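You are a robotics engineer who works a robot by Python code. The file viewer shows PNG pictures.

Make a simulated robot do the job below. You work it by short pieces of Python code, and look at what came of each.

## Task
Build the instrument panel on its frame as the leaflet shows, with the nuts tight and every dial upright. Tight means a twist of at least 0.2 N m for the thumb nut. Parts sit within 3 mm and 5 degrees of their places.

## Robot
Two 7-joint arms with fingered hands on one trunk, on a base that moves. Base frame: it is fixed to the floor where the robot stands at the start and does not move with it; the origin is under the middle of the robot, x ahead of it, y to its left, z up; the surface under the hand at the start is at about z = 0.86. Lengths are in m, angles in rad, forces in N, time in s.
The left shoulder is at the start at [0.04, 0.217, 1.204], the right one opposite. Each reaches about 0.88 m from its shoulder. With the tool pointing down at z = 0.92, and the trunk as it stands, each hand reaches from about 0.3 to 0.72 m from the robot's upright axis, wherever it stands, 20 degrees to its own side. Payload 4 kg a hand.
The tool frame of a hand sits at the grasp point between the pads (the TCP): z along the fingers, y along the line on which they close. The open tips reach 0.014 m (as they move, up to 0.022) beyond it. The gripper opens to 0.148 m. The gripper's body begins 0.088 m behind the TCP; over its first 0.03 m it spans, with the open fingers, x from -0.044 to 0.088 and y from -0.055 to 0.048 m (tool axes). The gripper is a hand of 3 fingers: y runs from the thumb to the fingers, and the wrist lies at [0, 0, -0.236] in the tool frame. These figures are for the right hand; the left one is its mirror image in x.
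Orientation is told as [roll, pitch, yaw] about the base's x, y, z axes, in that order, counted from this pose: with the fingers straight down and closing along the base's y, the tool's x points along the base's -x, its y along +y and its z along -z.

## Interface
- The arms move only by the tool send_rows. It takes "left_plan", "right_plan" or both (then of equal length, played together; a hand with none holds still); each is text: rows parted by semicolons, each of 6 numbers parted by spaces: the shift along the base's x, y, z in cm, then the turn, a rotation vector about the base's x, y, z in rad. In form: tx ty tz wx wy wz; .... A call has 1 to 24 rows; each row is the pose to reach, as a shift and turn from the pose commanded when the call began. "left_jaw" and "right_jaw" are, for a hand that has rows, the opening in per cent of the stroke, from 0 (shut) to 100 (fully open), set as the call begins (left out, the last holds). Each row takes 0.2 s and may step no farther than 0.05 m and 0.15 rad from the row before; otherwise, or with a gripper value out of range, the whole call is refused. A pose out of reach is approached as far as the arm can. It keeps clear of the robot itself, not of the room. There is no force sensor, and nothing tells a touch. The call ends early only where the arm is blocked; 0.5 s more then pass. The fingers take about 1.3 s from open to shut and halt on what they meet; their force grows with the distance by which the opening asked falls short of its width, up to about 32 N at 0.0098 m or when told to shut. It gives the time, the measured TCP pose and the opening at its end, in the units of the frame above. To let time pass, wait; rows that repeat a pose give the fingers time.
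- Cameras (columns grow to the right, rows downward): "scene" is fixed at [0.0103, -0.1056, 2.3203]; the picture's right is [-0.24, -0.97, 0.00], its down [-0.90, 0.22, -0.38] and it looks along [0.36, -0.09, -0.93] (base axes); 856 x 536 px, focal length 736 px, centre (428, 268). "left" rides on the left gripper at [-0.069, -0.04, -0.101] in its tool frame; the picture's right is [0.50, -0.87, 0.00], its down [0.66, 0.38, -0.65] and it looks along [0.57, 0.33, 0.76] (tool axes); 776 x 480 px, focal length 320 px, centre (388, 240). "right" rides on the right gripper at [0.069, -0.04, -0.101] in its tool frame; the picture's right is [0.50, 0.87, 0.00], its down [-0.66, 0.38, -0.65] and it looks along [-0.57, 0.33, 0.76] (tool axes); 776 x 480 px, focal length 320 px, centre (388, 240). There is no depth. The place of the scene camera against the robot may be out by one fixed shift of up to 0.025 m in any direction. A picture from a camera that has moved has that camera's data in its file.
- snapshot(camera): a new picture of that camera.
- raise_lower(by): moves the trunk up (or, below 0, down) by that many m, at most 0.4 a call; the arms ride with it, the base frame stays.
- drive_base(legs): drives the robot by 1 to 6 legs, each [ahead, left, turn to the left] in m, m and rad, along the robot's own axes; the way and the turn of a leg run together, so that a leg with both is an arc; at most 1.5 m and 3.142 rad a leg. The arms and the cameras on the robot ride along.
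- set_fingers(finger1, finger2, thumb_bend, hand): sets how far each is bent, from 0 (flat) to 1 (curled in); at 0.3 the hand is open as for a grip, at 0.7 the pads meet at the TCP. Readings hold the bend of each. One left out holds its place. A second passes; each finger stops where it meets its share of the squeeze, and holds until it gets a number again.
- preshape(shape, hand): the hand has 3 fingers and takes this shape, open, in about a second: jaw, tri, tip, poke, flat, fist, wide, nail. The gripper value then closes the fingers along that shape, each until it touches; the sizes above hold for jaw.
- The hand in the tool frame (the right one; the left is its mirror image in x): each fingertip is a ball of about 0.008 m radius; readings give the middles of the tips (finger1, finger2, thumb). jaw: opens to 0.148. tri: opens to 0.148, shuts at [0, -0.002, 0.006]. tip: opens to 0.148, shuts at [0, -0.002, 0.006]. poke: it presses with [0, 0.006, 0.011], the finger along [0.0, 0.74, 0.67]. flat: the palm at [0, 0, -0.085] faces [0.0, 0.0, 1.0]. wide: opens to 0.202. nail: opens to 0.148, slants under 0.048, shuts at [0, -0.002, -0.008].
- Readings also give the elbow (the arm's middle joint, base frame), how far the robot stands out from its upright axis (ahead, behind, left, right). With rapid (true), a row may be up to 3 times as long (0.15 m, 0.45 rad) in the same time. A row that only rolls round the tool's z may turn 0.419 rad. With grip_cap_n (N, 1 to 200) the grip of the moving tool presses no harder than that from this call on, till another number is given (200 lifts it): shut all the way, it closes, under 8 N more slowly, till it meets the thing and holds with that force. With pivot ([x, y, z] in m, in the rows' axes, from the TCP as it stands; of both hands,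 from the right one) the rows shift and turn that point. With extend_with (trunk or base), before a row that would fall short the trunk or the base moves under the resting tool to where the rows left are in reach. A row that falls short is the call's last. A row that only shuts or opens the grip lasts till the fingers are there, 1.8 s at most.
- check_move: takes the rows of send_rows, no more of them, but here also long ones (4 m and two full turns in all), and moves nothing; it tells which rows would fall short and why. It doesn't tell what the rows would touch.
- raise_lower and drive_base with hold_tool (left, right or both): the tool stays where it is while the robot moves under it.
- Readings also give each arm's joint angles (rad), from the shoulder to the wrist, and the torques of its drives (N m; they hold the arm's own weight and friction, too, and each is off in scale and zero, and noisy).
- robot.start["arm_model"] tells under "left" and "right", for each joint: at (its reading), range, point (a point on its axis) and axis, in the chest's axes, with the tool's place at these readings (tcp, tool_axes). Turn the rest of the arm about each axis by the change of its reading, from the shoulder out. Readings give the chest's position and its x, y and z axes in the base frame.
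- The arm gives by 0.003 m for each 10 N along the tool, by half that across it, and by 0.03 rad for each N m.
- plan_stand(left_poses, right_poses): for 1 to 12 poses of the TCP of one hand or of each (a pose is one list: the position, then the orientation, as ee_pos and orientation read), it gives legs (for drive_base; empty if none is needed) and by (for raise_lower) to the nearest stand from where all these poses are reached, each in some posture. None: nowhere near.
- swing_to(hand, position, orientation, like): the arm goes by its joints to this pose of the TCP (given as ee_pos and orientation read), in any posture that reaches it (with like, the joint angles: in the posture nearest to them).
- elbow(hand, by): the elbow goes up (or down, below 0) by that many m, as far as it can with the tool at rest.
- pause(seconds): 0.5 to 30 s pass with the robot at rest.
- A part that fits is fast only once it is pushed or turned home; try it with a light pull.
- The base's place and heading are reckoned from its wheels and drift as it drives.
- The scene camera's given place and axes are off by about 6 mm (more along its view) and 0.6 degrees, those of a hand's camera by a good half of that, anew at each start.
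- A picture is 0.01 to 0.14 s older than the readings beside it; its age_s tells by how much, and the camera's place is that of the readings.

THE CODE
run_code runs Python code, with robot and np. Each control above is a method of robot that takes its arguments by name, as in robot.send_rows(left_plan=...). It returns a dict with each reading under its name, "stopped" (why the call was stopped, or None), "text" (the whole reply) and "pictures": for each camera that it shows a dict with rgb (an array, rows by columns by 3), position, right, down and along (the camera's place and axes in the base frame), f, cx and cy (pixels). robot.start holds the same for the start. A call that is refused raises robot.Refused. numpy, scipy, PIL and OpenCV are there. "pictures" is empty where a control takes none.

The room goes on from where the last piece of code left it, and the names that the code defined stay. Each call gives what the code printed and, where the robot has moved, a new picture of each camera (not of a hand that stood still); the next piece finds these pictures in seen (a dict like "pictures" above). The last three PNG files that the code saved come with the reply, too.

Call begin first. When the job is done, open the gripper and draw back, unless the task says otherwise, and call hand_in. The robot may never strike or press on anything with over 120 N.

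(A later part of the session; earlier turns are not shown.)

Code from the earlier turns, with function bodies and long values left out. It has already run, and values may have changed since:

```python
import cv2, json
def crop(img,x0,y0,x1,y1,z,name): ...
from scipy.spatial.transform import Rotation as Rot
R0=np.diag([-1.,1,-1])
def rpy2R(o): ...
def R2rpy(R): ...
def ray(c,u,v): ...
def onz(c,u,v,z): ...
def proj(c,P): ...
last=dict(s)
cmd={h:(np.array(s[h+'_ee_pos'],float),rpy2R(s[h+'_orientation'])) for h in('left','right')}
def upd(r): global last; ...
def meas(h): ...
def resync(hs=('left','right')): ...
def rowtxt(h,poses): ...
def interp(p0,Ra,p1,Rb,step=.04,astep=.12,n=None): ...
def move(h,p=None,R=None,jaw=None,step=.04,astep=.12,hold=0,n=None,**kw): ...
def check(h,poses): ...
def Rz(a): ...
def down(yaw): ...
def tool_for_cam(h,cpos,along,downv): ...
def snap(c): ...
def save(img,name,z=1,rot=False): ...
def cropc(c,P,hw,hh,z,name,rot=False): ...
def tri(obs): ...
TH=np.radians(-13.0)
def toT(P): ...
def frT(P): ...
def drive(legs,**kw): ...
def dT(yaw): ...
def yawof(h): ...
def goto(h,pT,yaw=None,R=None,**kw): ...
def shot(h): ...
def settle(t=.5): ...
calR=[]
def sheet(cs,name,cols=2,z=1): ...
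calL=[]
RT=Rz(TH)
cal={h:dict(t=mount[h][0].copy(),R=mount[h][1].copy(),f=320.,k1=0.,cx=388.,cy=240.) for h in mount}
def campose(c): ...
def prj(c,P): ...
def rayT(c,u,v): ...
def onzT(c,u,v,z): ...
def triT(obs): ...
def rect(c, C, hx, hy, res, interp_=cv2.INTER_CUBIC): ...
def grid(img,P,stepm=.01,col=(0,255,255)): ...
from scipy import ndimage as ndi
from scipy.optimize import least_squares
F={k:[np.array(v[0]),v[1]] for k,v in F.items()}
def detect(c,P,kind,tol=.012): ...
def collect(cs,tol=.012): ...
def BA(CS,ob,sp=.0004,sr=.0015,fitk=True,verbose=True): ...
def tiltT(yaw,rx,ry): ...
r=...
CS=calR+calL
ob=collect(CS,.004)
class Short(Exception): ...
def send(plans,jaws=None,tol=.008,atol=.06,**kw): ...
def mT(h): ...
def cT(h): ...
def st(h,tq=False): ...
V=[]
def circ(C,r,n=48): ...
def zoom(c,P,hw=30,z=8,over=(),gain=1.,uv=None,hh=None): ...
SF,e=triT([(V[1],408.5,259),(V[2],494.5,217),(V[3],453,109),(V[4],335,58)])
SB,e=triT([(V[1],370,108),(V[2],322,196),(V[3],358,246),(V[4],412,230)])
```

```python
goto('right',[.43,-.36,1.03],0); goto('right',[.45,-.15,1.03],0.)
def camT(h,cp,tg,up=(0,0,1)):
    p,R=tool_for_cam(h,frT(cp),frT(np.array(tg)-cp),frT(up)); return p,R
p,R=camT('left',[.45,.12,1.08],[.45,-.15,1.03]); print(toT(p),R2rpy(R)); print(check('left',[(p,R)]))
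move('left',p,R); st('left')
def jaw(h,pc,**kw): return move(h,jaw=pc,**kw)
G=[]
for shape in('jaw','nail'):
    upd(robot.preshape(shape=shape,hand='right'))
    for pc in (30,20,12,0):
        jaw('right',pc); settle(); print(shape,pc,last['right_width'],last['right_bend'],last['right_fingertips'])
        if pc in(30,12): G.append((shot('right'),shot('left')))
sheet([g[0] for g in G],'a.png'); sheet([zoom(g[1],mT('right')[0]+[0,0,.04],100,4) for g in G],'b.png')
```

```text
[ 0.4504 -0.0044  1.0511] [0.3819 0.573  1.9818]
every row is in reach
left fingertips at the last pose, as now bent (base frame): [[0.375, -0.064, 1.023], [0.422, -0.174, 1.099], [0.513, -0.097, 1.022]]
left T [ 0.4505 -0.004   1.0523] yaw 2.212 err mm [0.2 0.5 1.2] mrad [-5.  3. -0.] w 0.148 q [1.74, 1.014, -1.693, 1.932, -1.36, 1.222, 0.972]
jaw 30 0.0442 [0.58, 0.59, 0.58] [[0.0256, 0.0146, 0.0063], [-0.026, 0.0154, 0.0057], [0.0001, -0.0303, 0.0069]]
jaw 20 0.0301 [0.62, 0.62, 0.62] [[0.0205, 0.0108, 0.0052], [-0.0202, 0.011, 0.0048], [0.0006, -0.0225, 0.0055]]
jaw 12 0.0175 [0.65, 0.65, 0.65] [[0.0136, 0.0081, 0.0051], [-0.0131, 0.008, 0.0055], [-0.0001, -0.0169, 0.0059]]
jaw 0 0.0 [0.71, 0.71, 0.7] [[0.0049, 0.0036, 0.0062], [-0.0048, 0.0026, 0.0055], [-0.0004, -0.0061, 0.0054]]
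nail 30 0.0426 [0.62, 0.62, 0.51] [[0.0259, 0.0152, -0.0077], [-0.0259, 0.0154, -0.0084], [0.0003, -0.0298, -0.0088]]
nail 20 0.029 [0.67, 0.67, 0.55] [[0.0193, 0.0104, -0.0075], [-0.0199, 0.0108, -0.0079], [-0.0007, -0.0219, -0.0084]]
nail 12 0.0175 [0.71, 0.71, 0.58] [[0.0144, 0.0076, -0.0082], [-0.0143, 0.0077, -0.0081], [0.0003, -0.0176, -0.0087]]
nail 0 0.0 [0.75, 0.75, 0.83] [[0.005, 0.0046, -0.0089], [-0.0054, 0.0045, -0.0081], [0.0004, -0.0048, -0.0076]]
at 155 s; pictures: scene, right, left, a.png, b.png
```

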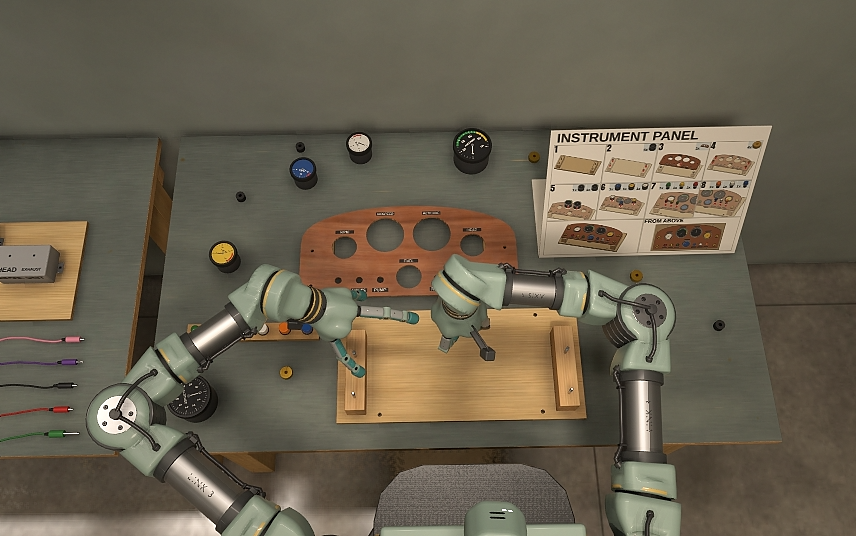

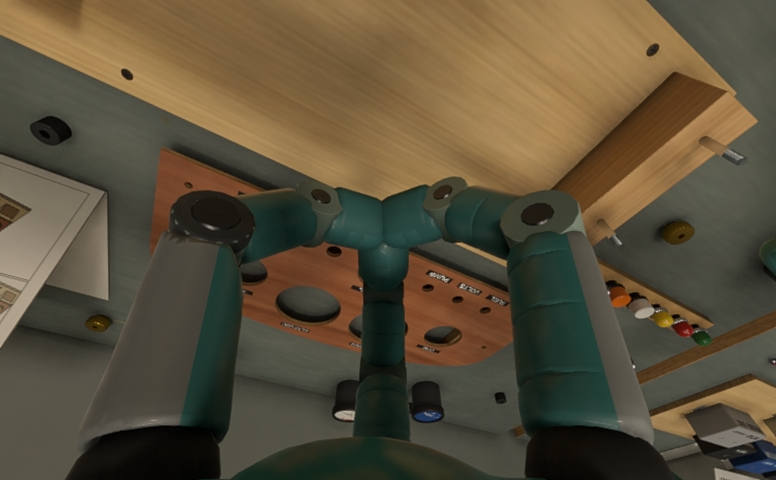

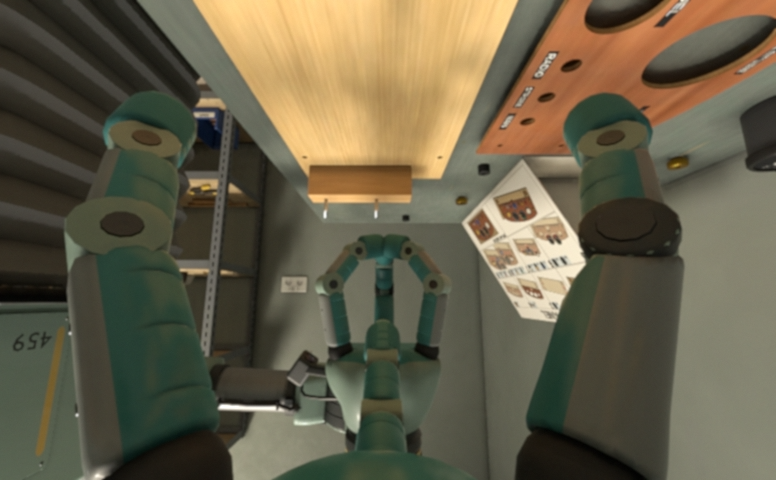

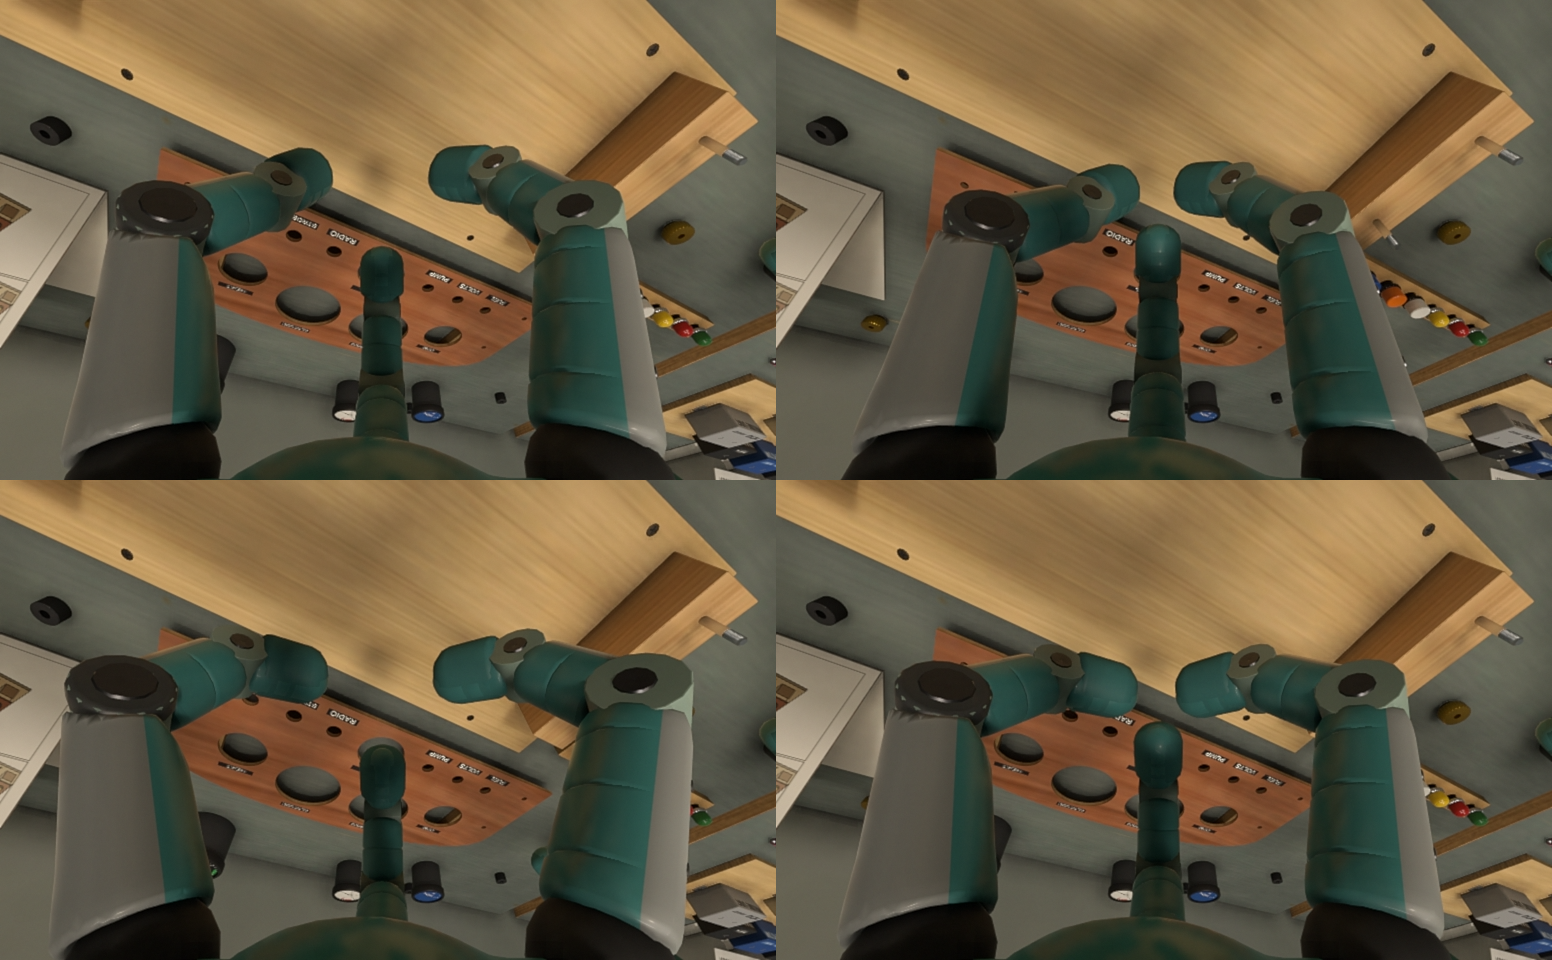

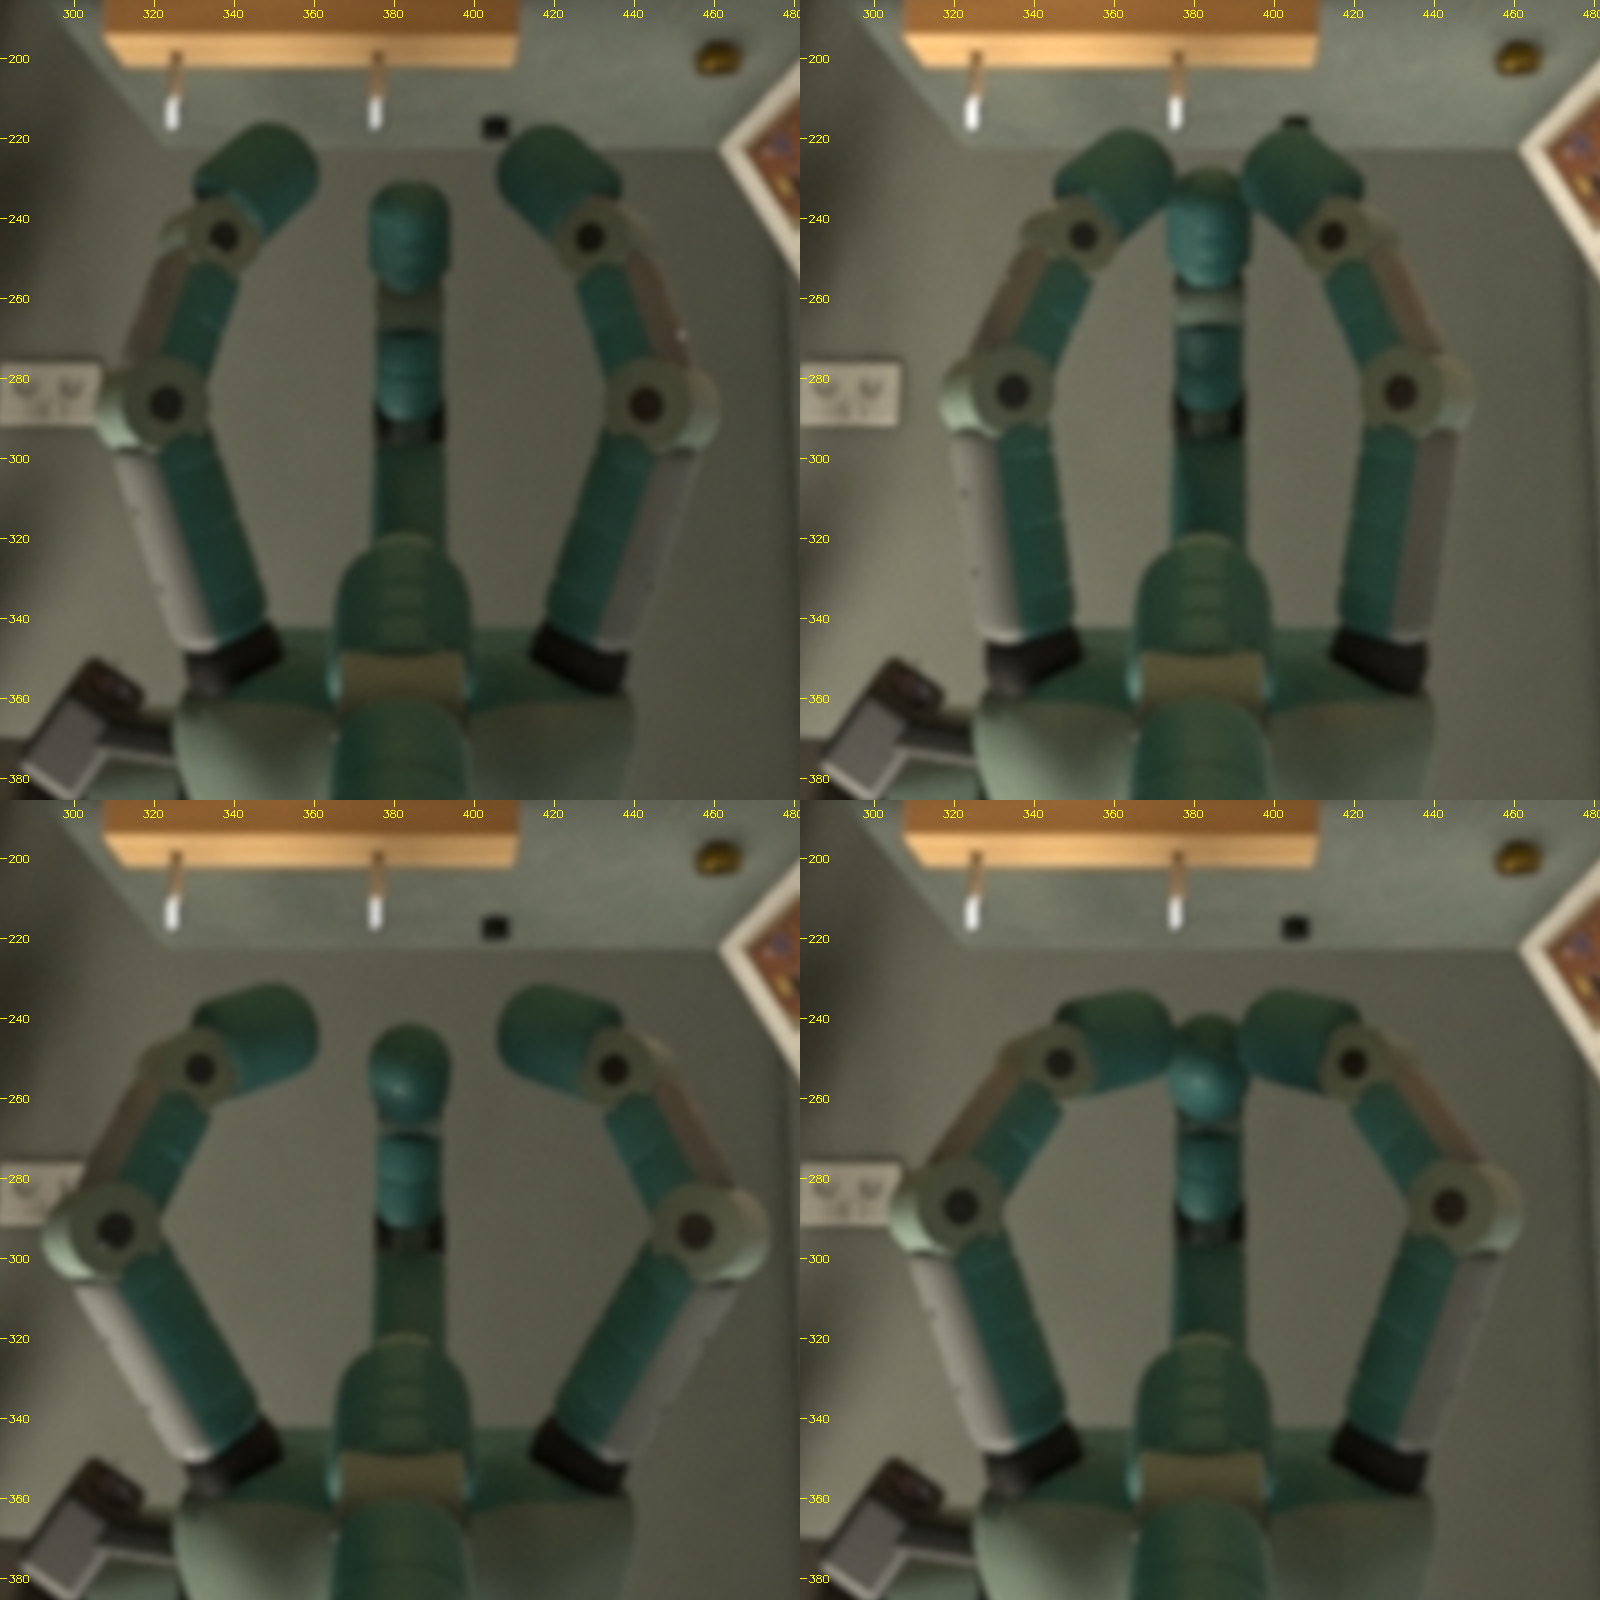

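```python
upd(robot.preshape(shape='jaw',hand='right'))
goto('left',[.40,.25,1.12],1.5)
jaw('right',40)
V=[]
for pT,yaw in [([.56,-.33,1.0],0.),([.585,-.365,.95],-.5),([.585,-.365,.95],.6),([.585,-.36,.95],1.3)]:
    goto('right',pT,yaw); settle(); st('right'); V.append(shot('right'))
sheet(V,'a.png')
sheet([zoom(c,[.605,-.365,.868],40,5,gain=1.6) for c in V],'b.png',4)
```

```text
right T [ 0.559  -0.3286  0.9987] yaw -0.001 err mm [-1.   1.4 -1.3] mrad [ 3. -0. -1.] w 0.0599 q [1.621, 0.515, -1.555, 1.454, -2.178, 1.967, 1.866]
right T [ 0.5837 -0.3653  0.9472] yaw -0.500 err mm [-1.3 -0.3 -2.8] mrad [-3. -2. -0.] w 0.0599 q [1.504, 0.531, -1.508, 1.328, -2.264, 1.927, 2.239]
right T [ 0.5851 -0.3651  0.9486] yaw 0.602 err mm [ 0.1 -0.1 -1.4] mrad [-0.  2.  2.] w 0.0599 q [1.581, 0.529, -1.653, 1.321, -2.112, 1.808, 1.192]
right T [ 0.5857 -0.3606  0.9481] yaw 1.299 err mm [ 0.7 -0.6 -1.9] mrad [-4.  5. -1.] w 0.0599 q [1.623, 0.511, -1.733, 1.314, -2.032, 1.749, 0.527]
at 172 s; pictures: scene, right, left, a.png, b.png
```

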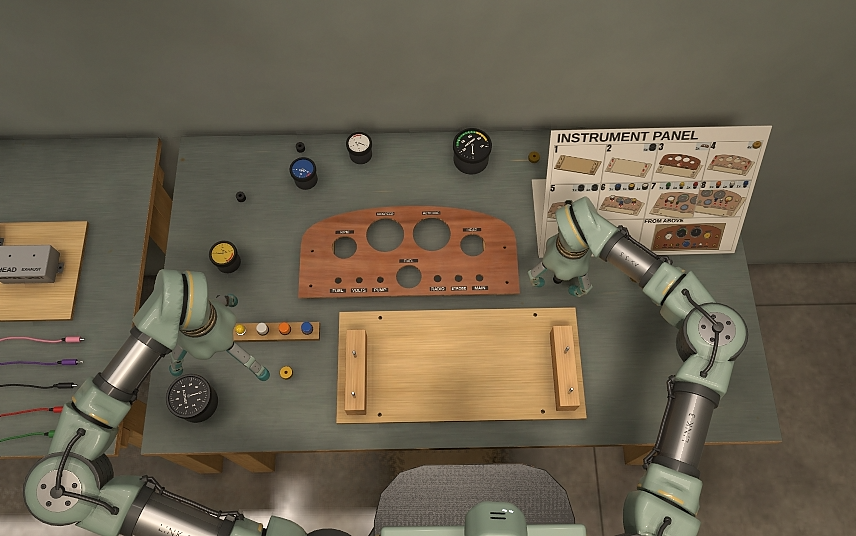

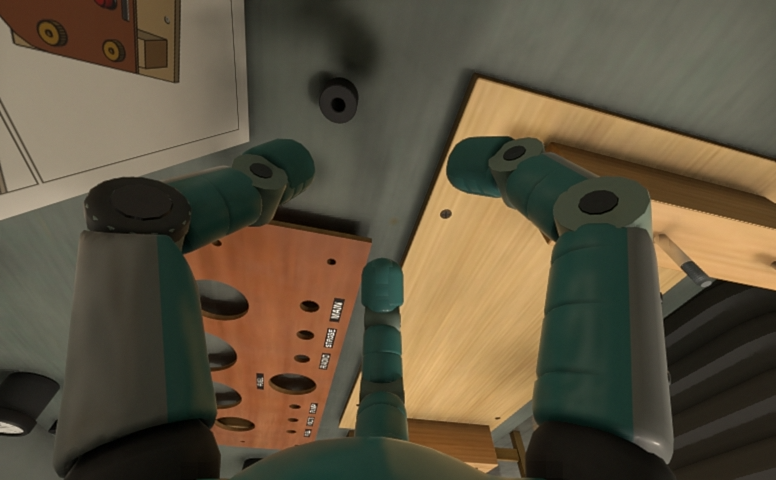

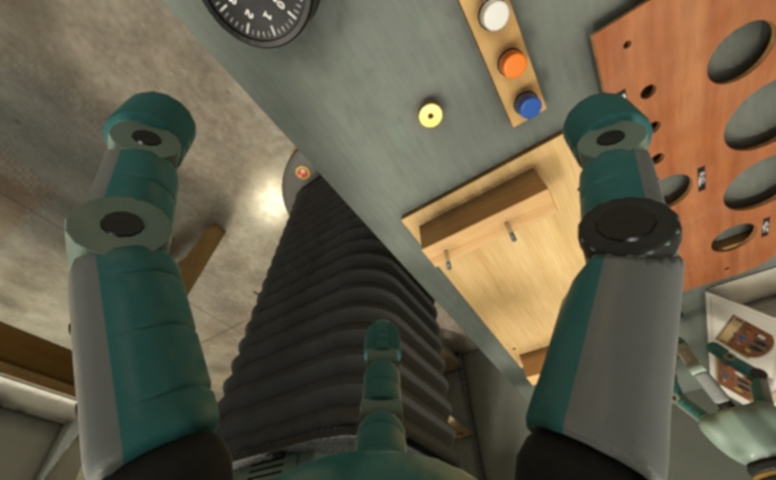

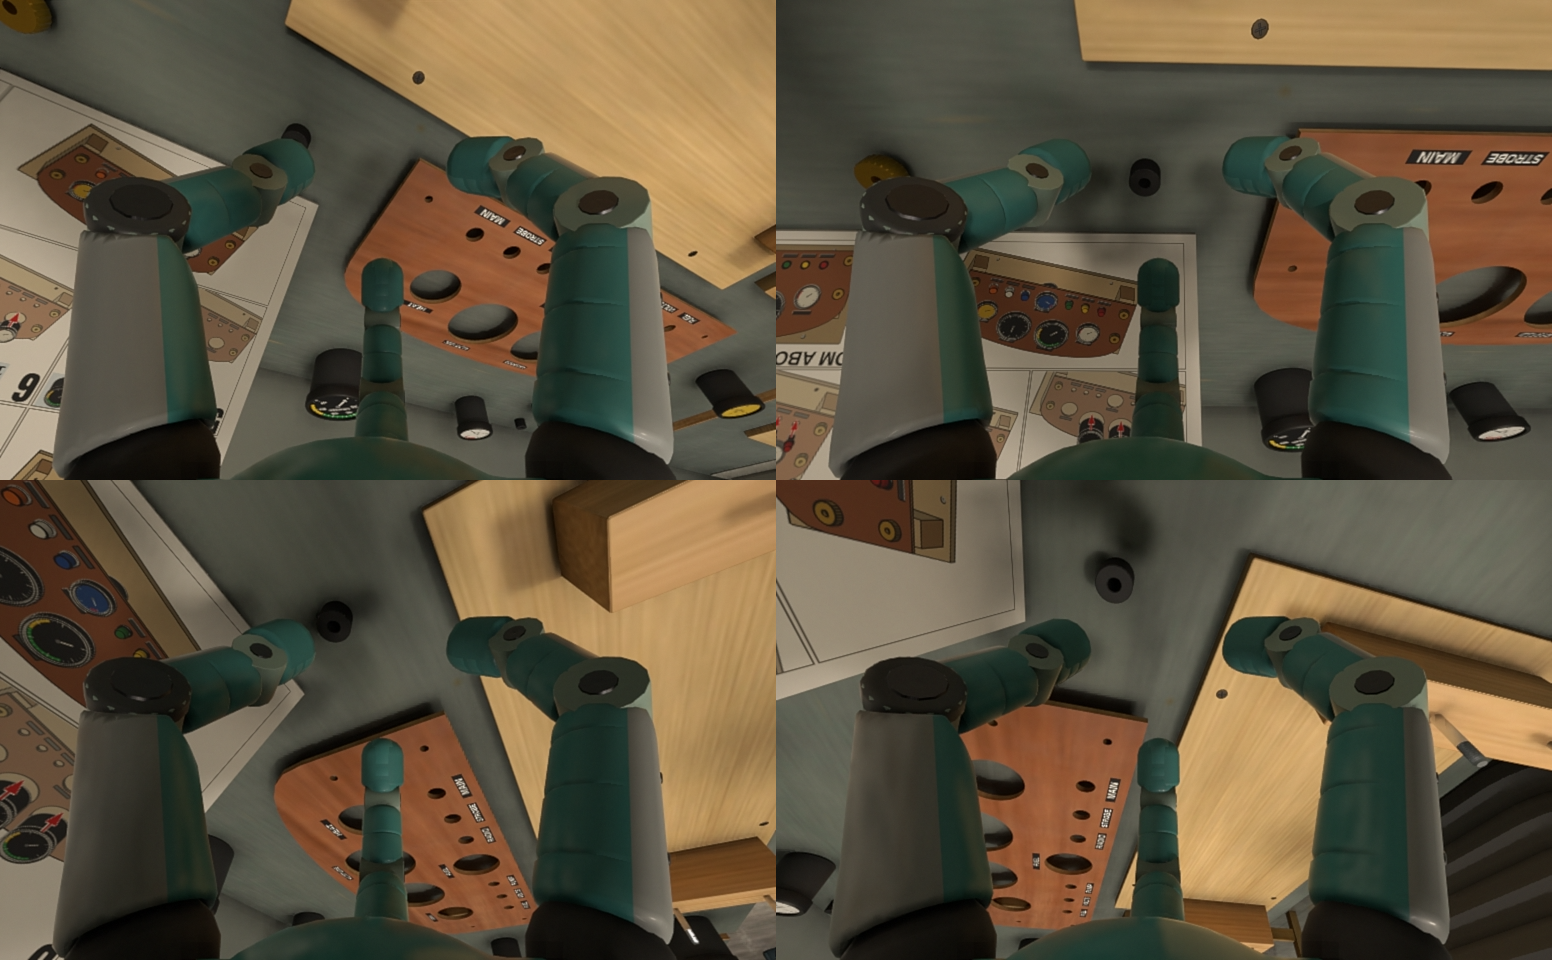

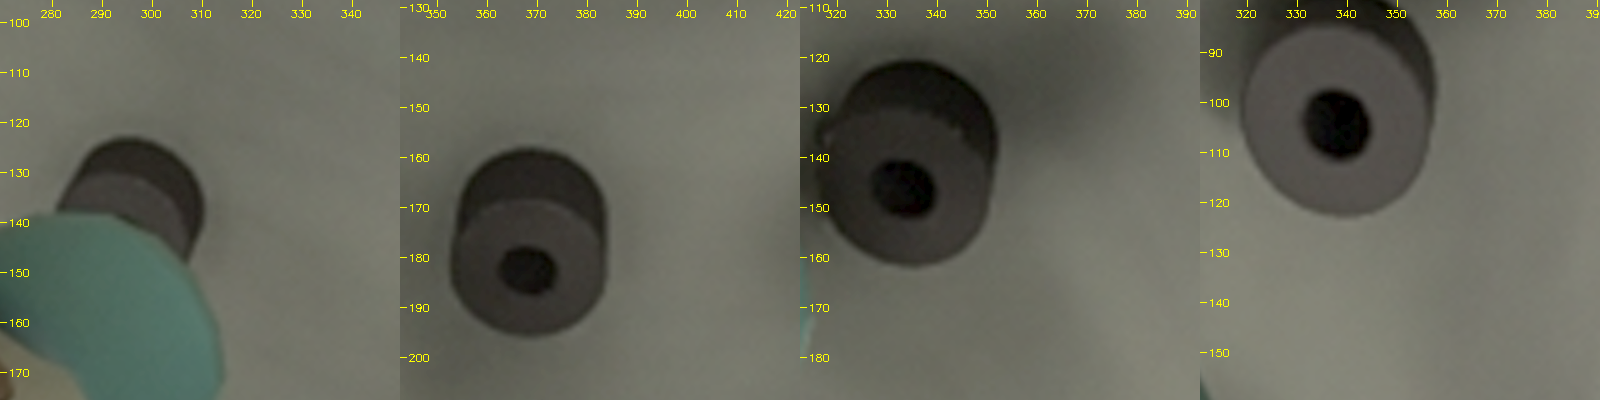

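```python
def chan(c,kind):
    f=c['rgb'].astype(np.float32)
    if kind=='g': return np.log(f.mean(2)+8)*60
    if kind=='lin': return f.mean(2)
    if kind=='rb': return f[...,0]-f[...,2]
    if kind=='rg': return (f[...,0]-f[...,1])/(f.sum(2)+30)*400
    if kind=='rgb': return f
def edges(c,P,Pout,kind,sign,srch,thr=2.0):
    # P: model points, Pout: points slightly outward; returns edge uv, normals, ok
    I=chan(c,kind); uv=prj(c,P); 
    t=np.roll(uv,-1,0)-np.roll(uv,1,0); n=np.c_[t[:,1],-t[:,0]]; n/=np.linalg.norm(n,axis=1,keepdims=True)+1e-9
    n*=np.sign(((prj(c,Pout)-uv)*n).sum(1))[:,None]
    ss=np.arange(-srch-1,srch+1.01,.25); tt=np.c_[-n[:,1],n[:,0]]
    prof=0
    for o in(-.7,0,.7):
        q=(uv[:,None]+n[:,None]*ss[None,:,None]+o*tt[:,None]).astype(np.float32)
        prof=prof+cv2.remap(I,q[...,0],q[...,1],cv2.INTER_CUBIC,borderMode=cv2.BORDER_REPLICATE)/3
    g=ndi.gaussian_filter1d(prof,2.5,axis=1,order=1)*4
    g=np.linalg.norm(g,axis=2) if g.ndim==3 else (g*sign if sign else np.abs(g))
    g[:,:3]=-99;g[:,-3:]=-99; j=g.argmax(1); i=np.arange(len(P)); jj=np.clip(j,4,len(ss)-5)
    a,b,cc=g[i,jj-1],g[i,jj],g[i,jj+1]; off=np.clip(.5*(a-cc)/np.minimum(a-2*b+cc,-1e-6),-1,1)
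    d=ss[jj]+off*.25; H,W=I.shape[:2]
    ok=(j==jj)&(b>thr)&(uv[:,0]>2)&(uv[:,0]<W-3)&(uv[:,1]>2)&(uv[:,1]<H-3)
    return uv+n*d[:,None],n,ok
ANG=np.linspace(0,2*np.pi,60,endpoint=False); UC=np.c_[np.cos(ANG),np.sin(ANG),0*ANG]
def fitc(views,model,x0,free=None,srchs=(5,3,2),verbose=True,prior=None):
    # model(x) -> list of (centre,r,kind,sign,part[,Rot]) ; part: 'all','near','far'
    x=np.array(x0,float); free=list(range(len(x))) if free is None else list(free)
    def pts(m,k=1.): 
        U=UC if len(m)<6 else UC@m[5].T
        return np.asarray(m[0],float)+U*m[1]*k
    for srch in srchs:
        data=[]
        for c in views:
            cp=campose(c)[0]
            for mi,m in enumerate(model(x)):
                P=pts(m); e,n,ok=edges(c,P,pts(m,1.05),m[2],m[3],srch)
                U=(P-m[0])/m[1]; fc=((cp-P)*U).sum(1)/np.linalg.norm((cp-P)[:,:2],axis=1)
                if m[4]=='near': ok&=fc>.15
                elif m[4]=='far': ok&=fc<-.05
                elif callable(m[4]): ok&=m[4](c,P)
                if 'fm' in c: 
                    q=np.clip(np.round(e).astype(int),0,[c['rgb'].shape[1]-1,c['rgb'].shape[0]-1]); ok&=~c['fm'][q[:,1],q[:,0]]
                data.append((c,mi,e,n,ok))
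        xs=x.copy()
        def fun(y):
            xx=xs.copy(); xx[free]=y; ms=model(xx)
            r=np.concatenate([((prj(c,pts(ms[mi]))-e)*n).sum(1)[ok] for c,mi,e,n,ok in data])
            return r if prior is None else np.r_[r,prior(xx)]
        sol=least_squares(fun,x[free],loss='cauchy',f_scale=.5 if srch<=3 else 1.,x_scale=.001); x[free]=sol.x
    fitc.info=(len(sol.fun),float(np.median(np.abs(sol.fun))),float((np.abs(sol.fun)<.7).mean()))
    if verbose: print('fit',np.round(x,5),'n %d med %.2f in %.2f'%fitc.info)
    return x
def mover(model,x): return [np.asarray(m[0],float)+(UC if len(m)<6 else UC@m[5].T)[::2]*m[1] for m in model(x)]
def spacer(x): # x,y,z0,h,r,rh
    return [([x[0],x[1],x[2]+x[3]],x[4],'g',1,'far'),([x[0],x[1],x[2]],x[4],'g',1,'near'),([x[0],x[1],x[2]+x[3]],x[5],'g',1,'all')]
P,e=triT([(V[1],368,182.5),(V[2],333,146),(V[3],338,104)]); print(P,e)
x=fitc(V[1:],spacer,[P[0],P[1],.86,P[2]-.86,.009,.0033])
sheet([zoom(c,x[:3]+[0,0,.006],30,7,mover(spacer,x),gain=1.6) for c in V[1:]],'a.png',3)
sp4=x
```

```text
[ 0.6128 -0.3739  0.8727] [[ 0.6187  0.7566]
 [ 0.0602 -0.6823]
 [ 0.4002 -0.2157]]
fit [ 0.613  -0.3735  0.8591  0.0136  0.01    0.0036] n 348 med 0.23 in 0.75
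at 172 s; pictures: a.png
```

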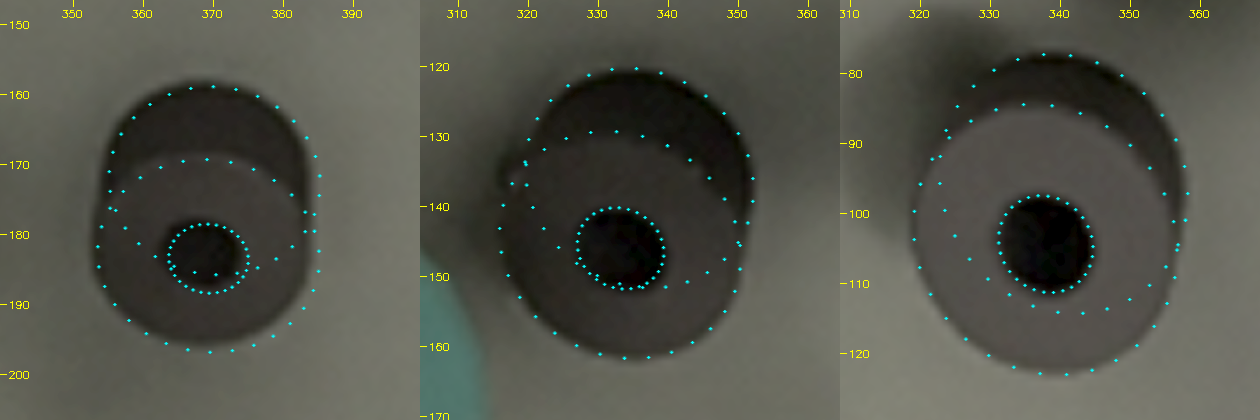

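```python
def fine(h,pT,R=None,it=3,tol=.0007,gain=.9,verbose=False):
    # closed loop on the measured pose; pT in T, R in base frame
    p=frT(pT)
    for k in range(it):
        pm,Rm=meas(h); e=p-pm; er=np.zeros(3) if R is None else Rot.from_matrix(R@Rm.T).as_rotvec()
        if verbose: print(' e',np.round(toT(e)*1e3,1),np.round(er*1e3))
        if np.linalg.norm(e)<tol and np.linalg.norm(er)<.004: break
        move(h,cmd[h][0]+gain*e,Rot.from_rotvec(gain*er).as_matrix()@cmd[h][1],hold=1)
    return toT(meas(h)[0]-p)
ZT=.8595
yw=np.radians(30)
goto('right',[.600,-.3736,.94],yw,jaw=25)
goto('right',[.613,-.3736,.90],yw,step=.015); st('right')
print(fine('right',[.613,-.3736,.90],dT(yw),verbose=True)); st('right')
c=shot('right'); x=fitc([c],spacer,[.613,-.3736,ZT,.014,.01,.0036],free=[0,1])
save(zoom(c,x[:3],80,5,mover(spacer,x),gain=1.6),'a.png')
```

```text
right T [ 0.6133 -0.3747  0.8989] yaw 0.526 err mm [ 0.3 -1.1 -1.1] mrad [ 1. -0.  2.] w 0.0361 q [1.492, 0.464, -1.656, 1.122, -2.108, 1.714, 1.183]
 e [-0.3  1.1  1.1] [-1.  1. -2.]
 e [-0.8 -0.9  1.3] [-1.  2. -2.]
 e [ 0.  -0.7  0.1] [ 1.  1. -0.]
[-0.0003  0.0002  0.0008]
right T [ 0.6127 -0.3734  0.9008] yaw 0.525 err mm [ 0.7  0.6 -1.4] mrad [1. 6. 6.] w 0.0361 q [1.497, 0.463, -1.66, 1.121, -2.105, 1.726, 1.176]
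fit [ 0.6138 -0.373   0.8595  0.014   0.01    0.0036] n 117 med 0.24 in 0.85
at 176 s; pictures: scene, right, a.png
```

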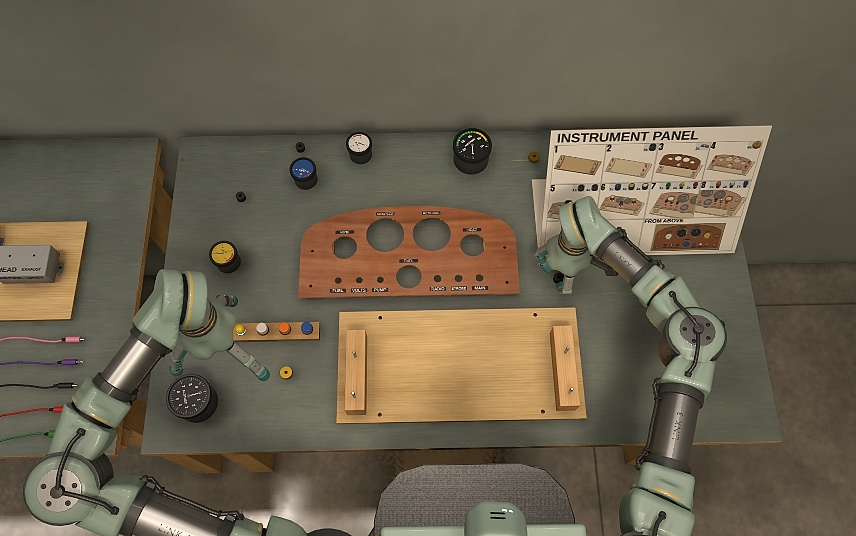

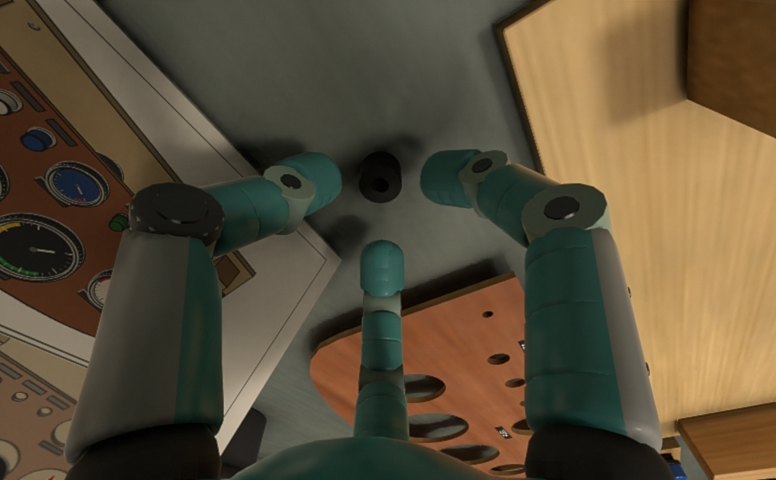

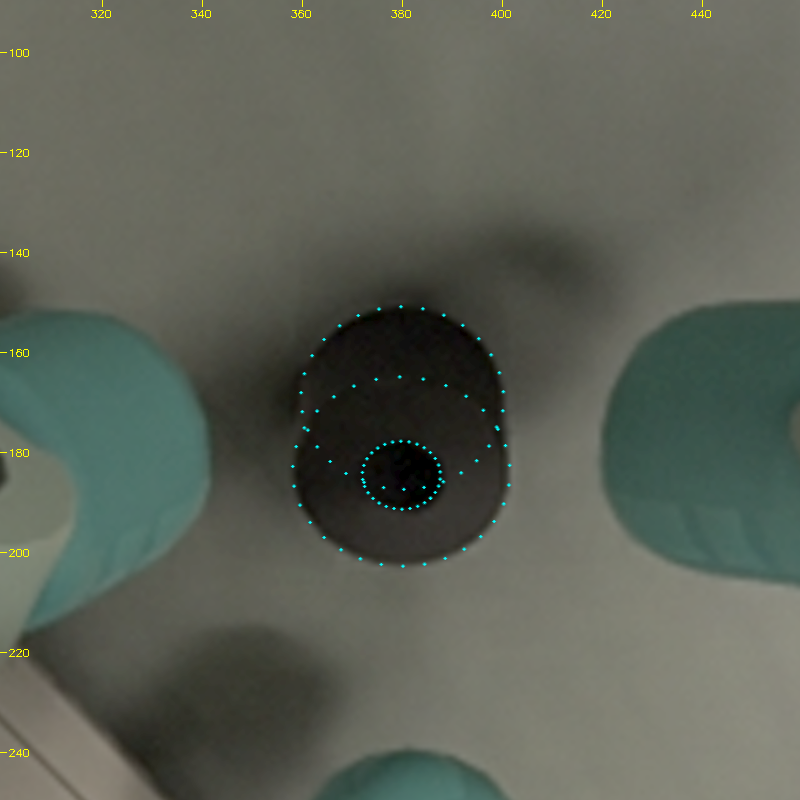

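```python
def rel(h,d,**kw): return move(h,cmd[h][0]+frT(d),**kw)
def grip(h): print(h,'w',last[h+'_width'],'bend',last[h+'_bend'],'tips',last[h+'_fingertips'])
tg=np.array([.6135,-.3733,.8752])
rel('right',tg-mT('right')[0],step=.008,hold=1); print(fine('right',tg,verbose=True)); st('right',1)
c0=shot('right')
jaw('right',0,grip_cap_n=10); settle(); grip('right'); st('right',1)
c1=shot('right')
rel('right',[0,0,.03],step=.008); grip('right'); c2=shot('right')
sheet([zoom(c,None,70,4,uv=(382,215),gain=1.6) for c in(c0,c1,c2)],'a.png',3)
```

```text
e [ 0.5 -0.5  0.5] [0. 0. 0.]
 e [-0.6  0.7 -0.9] [0. 0. 0.]
 e [0.4 0.1 0. ] [0. 0. 0.]
[-0.0004 -0.0001  0.    ]
right T [ 0.6131 -0.3734  0.8752] yaw 0.525 err mm [ 0.3  0.3 -1.1] mrad [-0.  5.  6.] w 0.0363 q [1.452, 0.447, -1.656, 1.084, -2.11, 1.682, 1.18] tq [16.42, 0.45, 5.97, 0.92, 0.1, -0.14, 0.11]
right w 0.0152 bend [0.66, 0.66, 0.66] tips [[0.0136, 0.0068, 0.0053], [-0.013, 0.0075, 0.0054], [-0.0002, -0.0154, 0.0057]]
right T [ 0.6132 -0.3734  0.8752] yaw 0.525 err mm [ 0.4  0.3 -1.1] mrad [1. 6. 6.] w 0.0152 q [1.452, 0.447, -1.656, 1.084, -2.11, 1.682, 1.18] tq [16.02, 0.45, 5.95, 0.98, 0.08, -0.21, 0.11]
right w 0.0159 bend [0.67, 0.66, 0.66] tips [[0.0129, 0.0067, 0.0044], [-0.0128, 0.0082, 0.0044], [-0.0002, -0.0154, 0.0057]]
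at 181 s; pictures: scene, right, a.png
```

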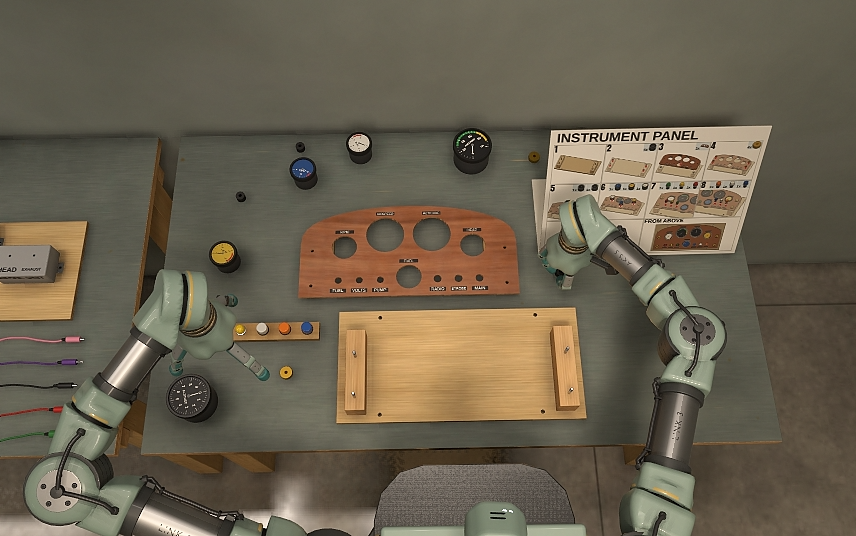

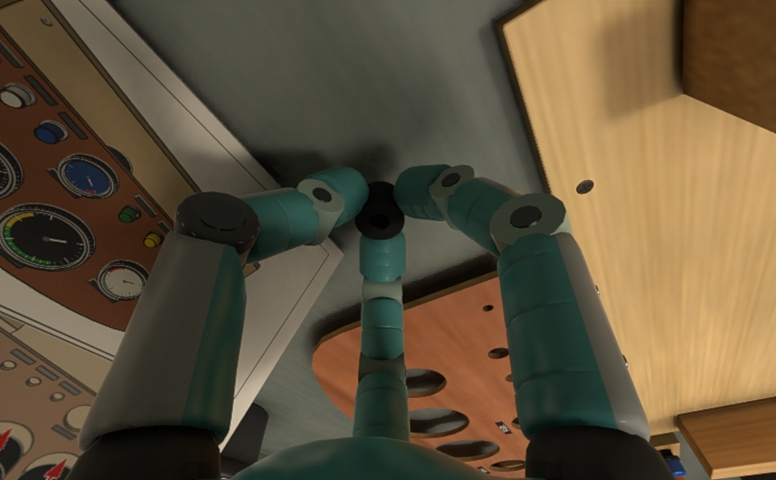

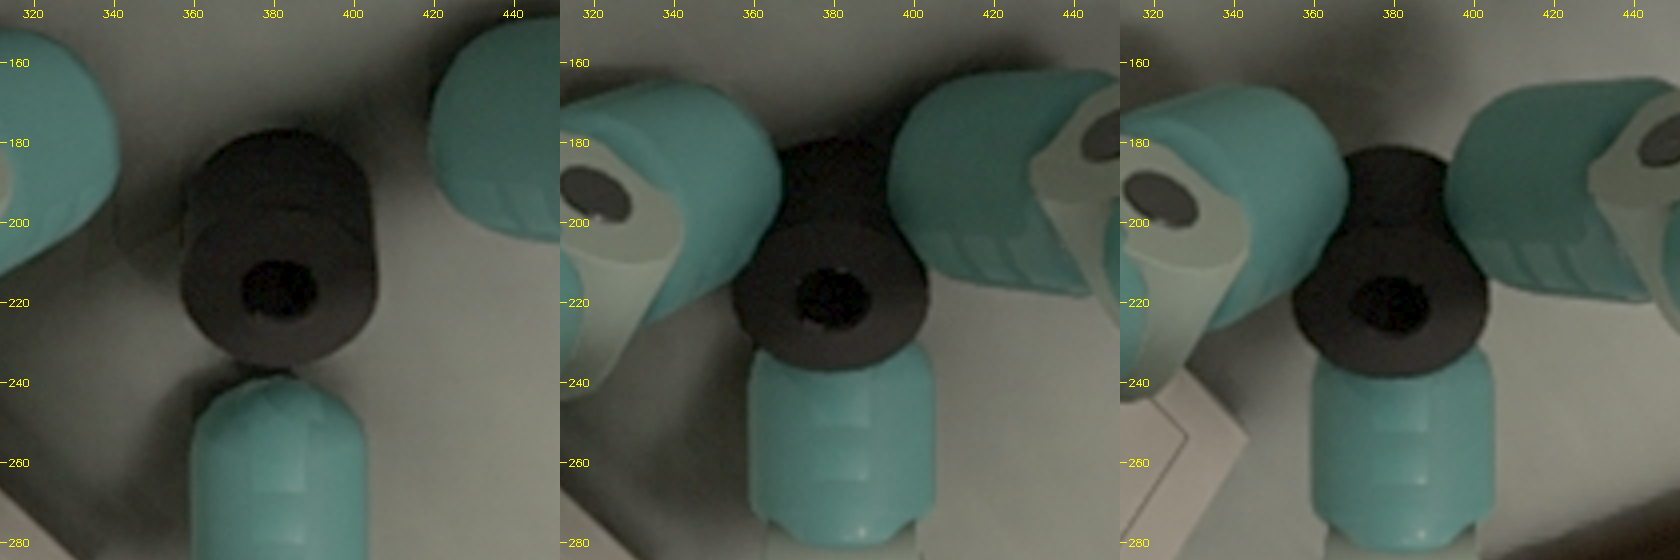

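```python
def sil(c,P):
    C=P.mean(0); cp=campose(c)[0]; U=(P-C); U/=np.linalg.norm(U,axis=1,keepdims=True)
    d=cp-P; fc=(d*U).sum(1)/np.linalg.norm(d[:,:2],axis=1); return np.abs(fc)<.12
def stud(x): # x,y,ztop,zbase,r
    m=[([x[0],x[1],x[2]-.0007],x[4],'rgb',0,'far'),([x[0],x[1],x[3]],x[4],'lin',1,'near')]
    for z in np.linspace(x[3]+.002,x[2]-.002,10): m.append(([x[0],x[1],z],x[4],'rgb',0,sil))
    return m
def intool(c,P): # T point -> tool frame
    p,R=c['tcp']; return R.T@(frT(P)-p)
def fromtool(c,q):
    p,R=c['tcp']; return toT(p+R@np.asarray(q,float))
def toolview(c): # the same picture with the tool frame (z flipped up) as the world
    d=dict(c); d['tcp']=(np.zeros(3),RT@R0); return d
def heldsp(x): # top centre x,y,z (toolview), h
    return [([x[0],x[1],x[2]],.01,'g',1,'far'),([x[0],x[1],x[2]-x[3]],.01,'g',1,'near'),([x[0],x[1],x[2]],.0036,'g',1,'all')]
goto('right',[.59,-.37,1.0],yw)
goto('right',[.436,-.364,1.0],yw); goto('right',[.436,-.364,.99],yw,hold=1); fine('right',[.436,-.364,.99],dT(yw)); st('right')
c=shot('right')
xs=fitc([c],stud,[.436,-.3641,.9523,.922,.003],free=[0,1]); xs=fitc([c],stud,xs,free=[0,1,2,3,4],prior=lambda x:[(x[2]-.9523)/.0001])
xf=fitc([c],stud,[.3559,-.3644,.9523,.922,.003],free=[0,1])
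xh=fitc([toolview(c)],heldsp,[0,0,-.001,.014],free=[0,1,2])
sheet([zoom(c,None,60,7,mover(stud,xs)[:2],uv=(382,180),gain=1.4),zoom(toolview(c),None,60,7,mover(heldsp,xh),uv=(382,200),gain=1.8)],'a.png')
```

```text
right T [ 0.4361 -0.366   0.9899] yaw 0.526 err mm [ 0.8 -0.3 -2.2] mrad [4. 3. 2.] w 0.0151 q [1.621, 0.785, -1.555, 2.028, -2.154, 1.944, 1.656]
fit [ 0.4363 -0.3643  0.9523  0.922   0.003 ] n 96 med 0.19 in 0.91
fit [ 0.4364 -0.3641  0.9523  0.9211  0.0028] n 98 med 0.10 in 0.92
fit [ 0.3561 -0.3648  0.9523  0.922   0.003 ] n 96 med 0.30 in 0.82
fit [ 0.0031  0.0012 -0.003   0.014 ] n 113 med 0.34 in 0.69
at 187 s; pictures: scene, right, a.png
```

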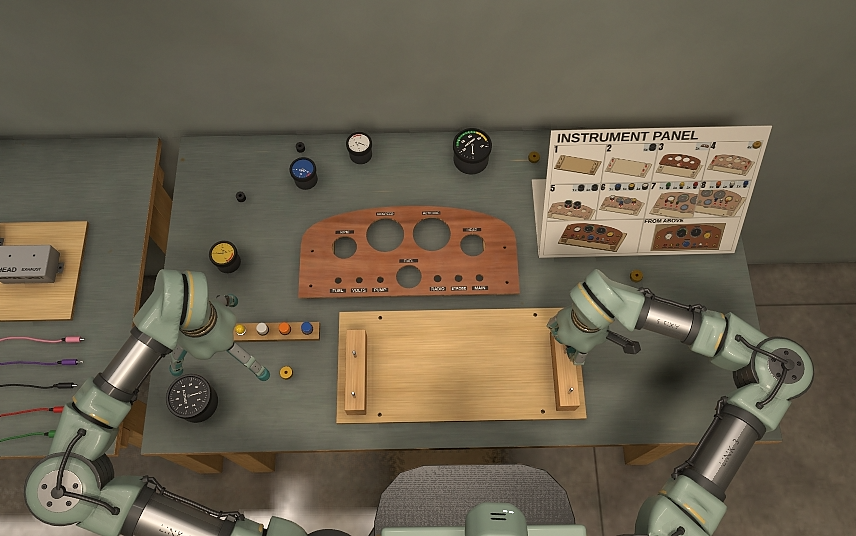

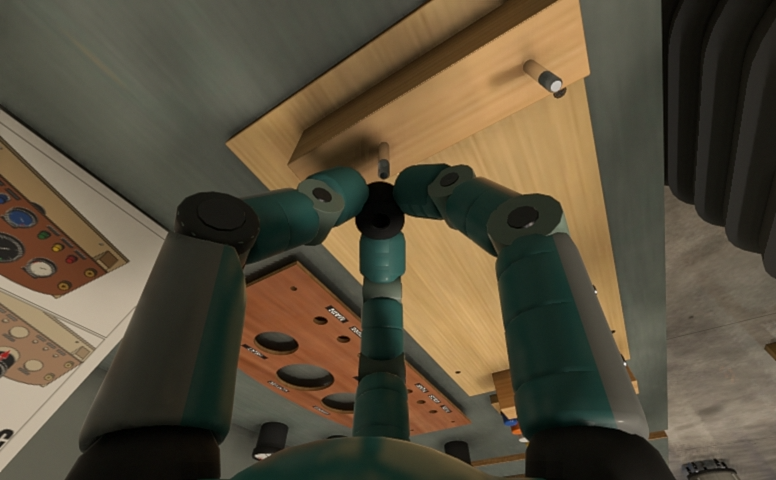

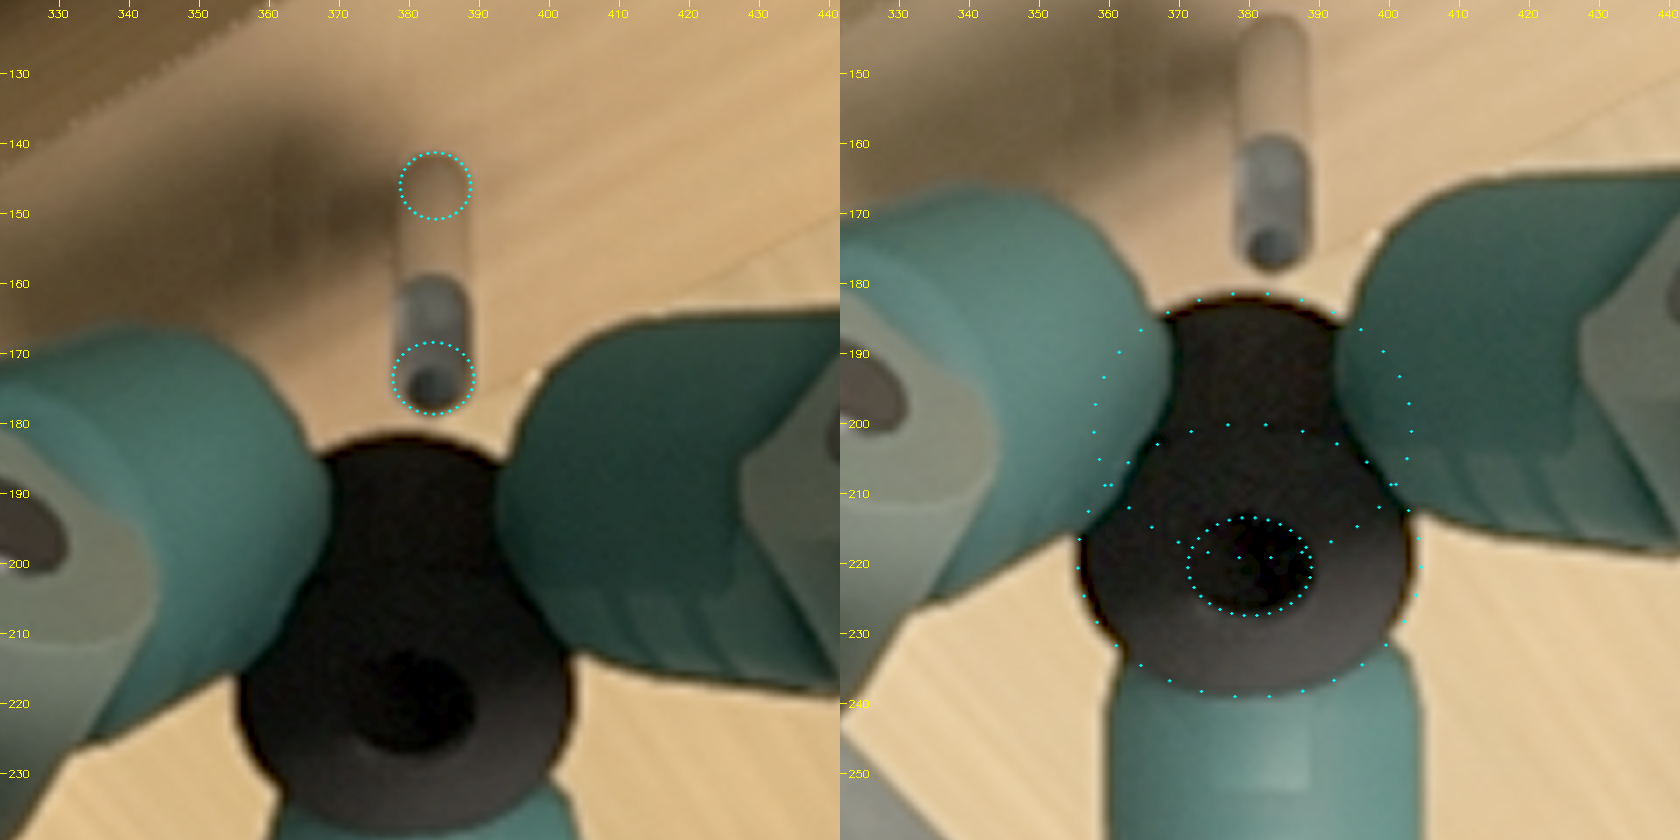

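```python
def arc(lo,hi):
    # select the part of a circle by |facing| to the camera
    def f(c,P):
        C=P.mean(0); cp=campose(c)[0]; U=(P-C); U/=np.linalg.norm(U,axis=1,keepdims=True)
        d=cp-P; fc=(d*U).sum(1)/np.linalg.norm(d[:,:2],axis=1); return (fc>lo)&(fc<hi)
    return f
def heldsp(x): return [([x[0],x[1],x[2]],.01,'g',1,arc(-1.1,0.05)),([x[0],x[1],x[2]-x[3]],.01,'g',1,arc(.85,1.1)),([x[0],x[1],x[2]],.0036,'g',1,'all')]
for cc in(c0,c1,c2,c):
    for z in(-.0022,-.0015): fitc([toolview(cc)],heldsp,[0.001,0,z,.0138],free=[0,1])
print(toT(c0['tcp'][0]))
```

```text
fit [ 0.0005  0.0004 -0.0022  0.0138] n 97 med 0.33 in 0.78
fit [ 0.      0.0001 -0.0015  0.0138] n 97 med 0.34 in 0.85
fit [ 0.0019  0.0002 -0.0022  0.0138] n 104 med 0.17 in 0.74
fit [ 0.0014 -0.     -0.0015  0.0138] n 104 med 0.19 in 0.76
fit [ 0.0027  0.0006 -0.0022  0.0138] n 104 med 0.24 in 0.78
fit [ 0.0022  0.0004 -0.0015  0.0138] n 104 med 0.21 in 0.79
fit [ 0.0025  0.0009 -0.0022  0.0138] n 103 med 0.26 in 0.74
fit [ 0.002   0.0006 -0.0015  0.0138] n 103 med 0.27 in 0.77
[ 0.6131 -0.3734  0.8752]
at 187 s; pictures: none, as the robot has not moved
```

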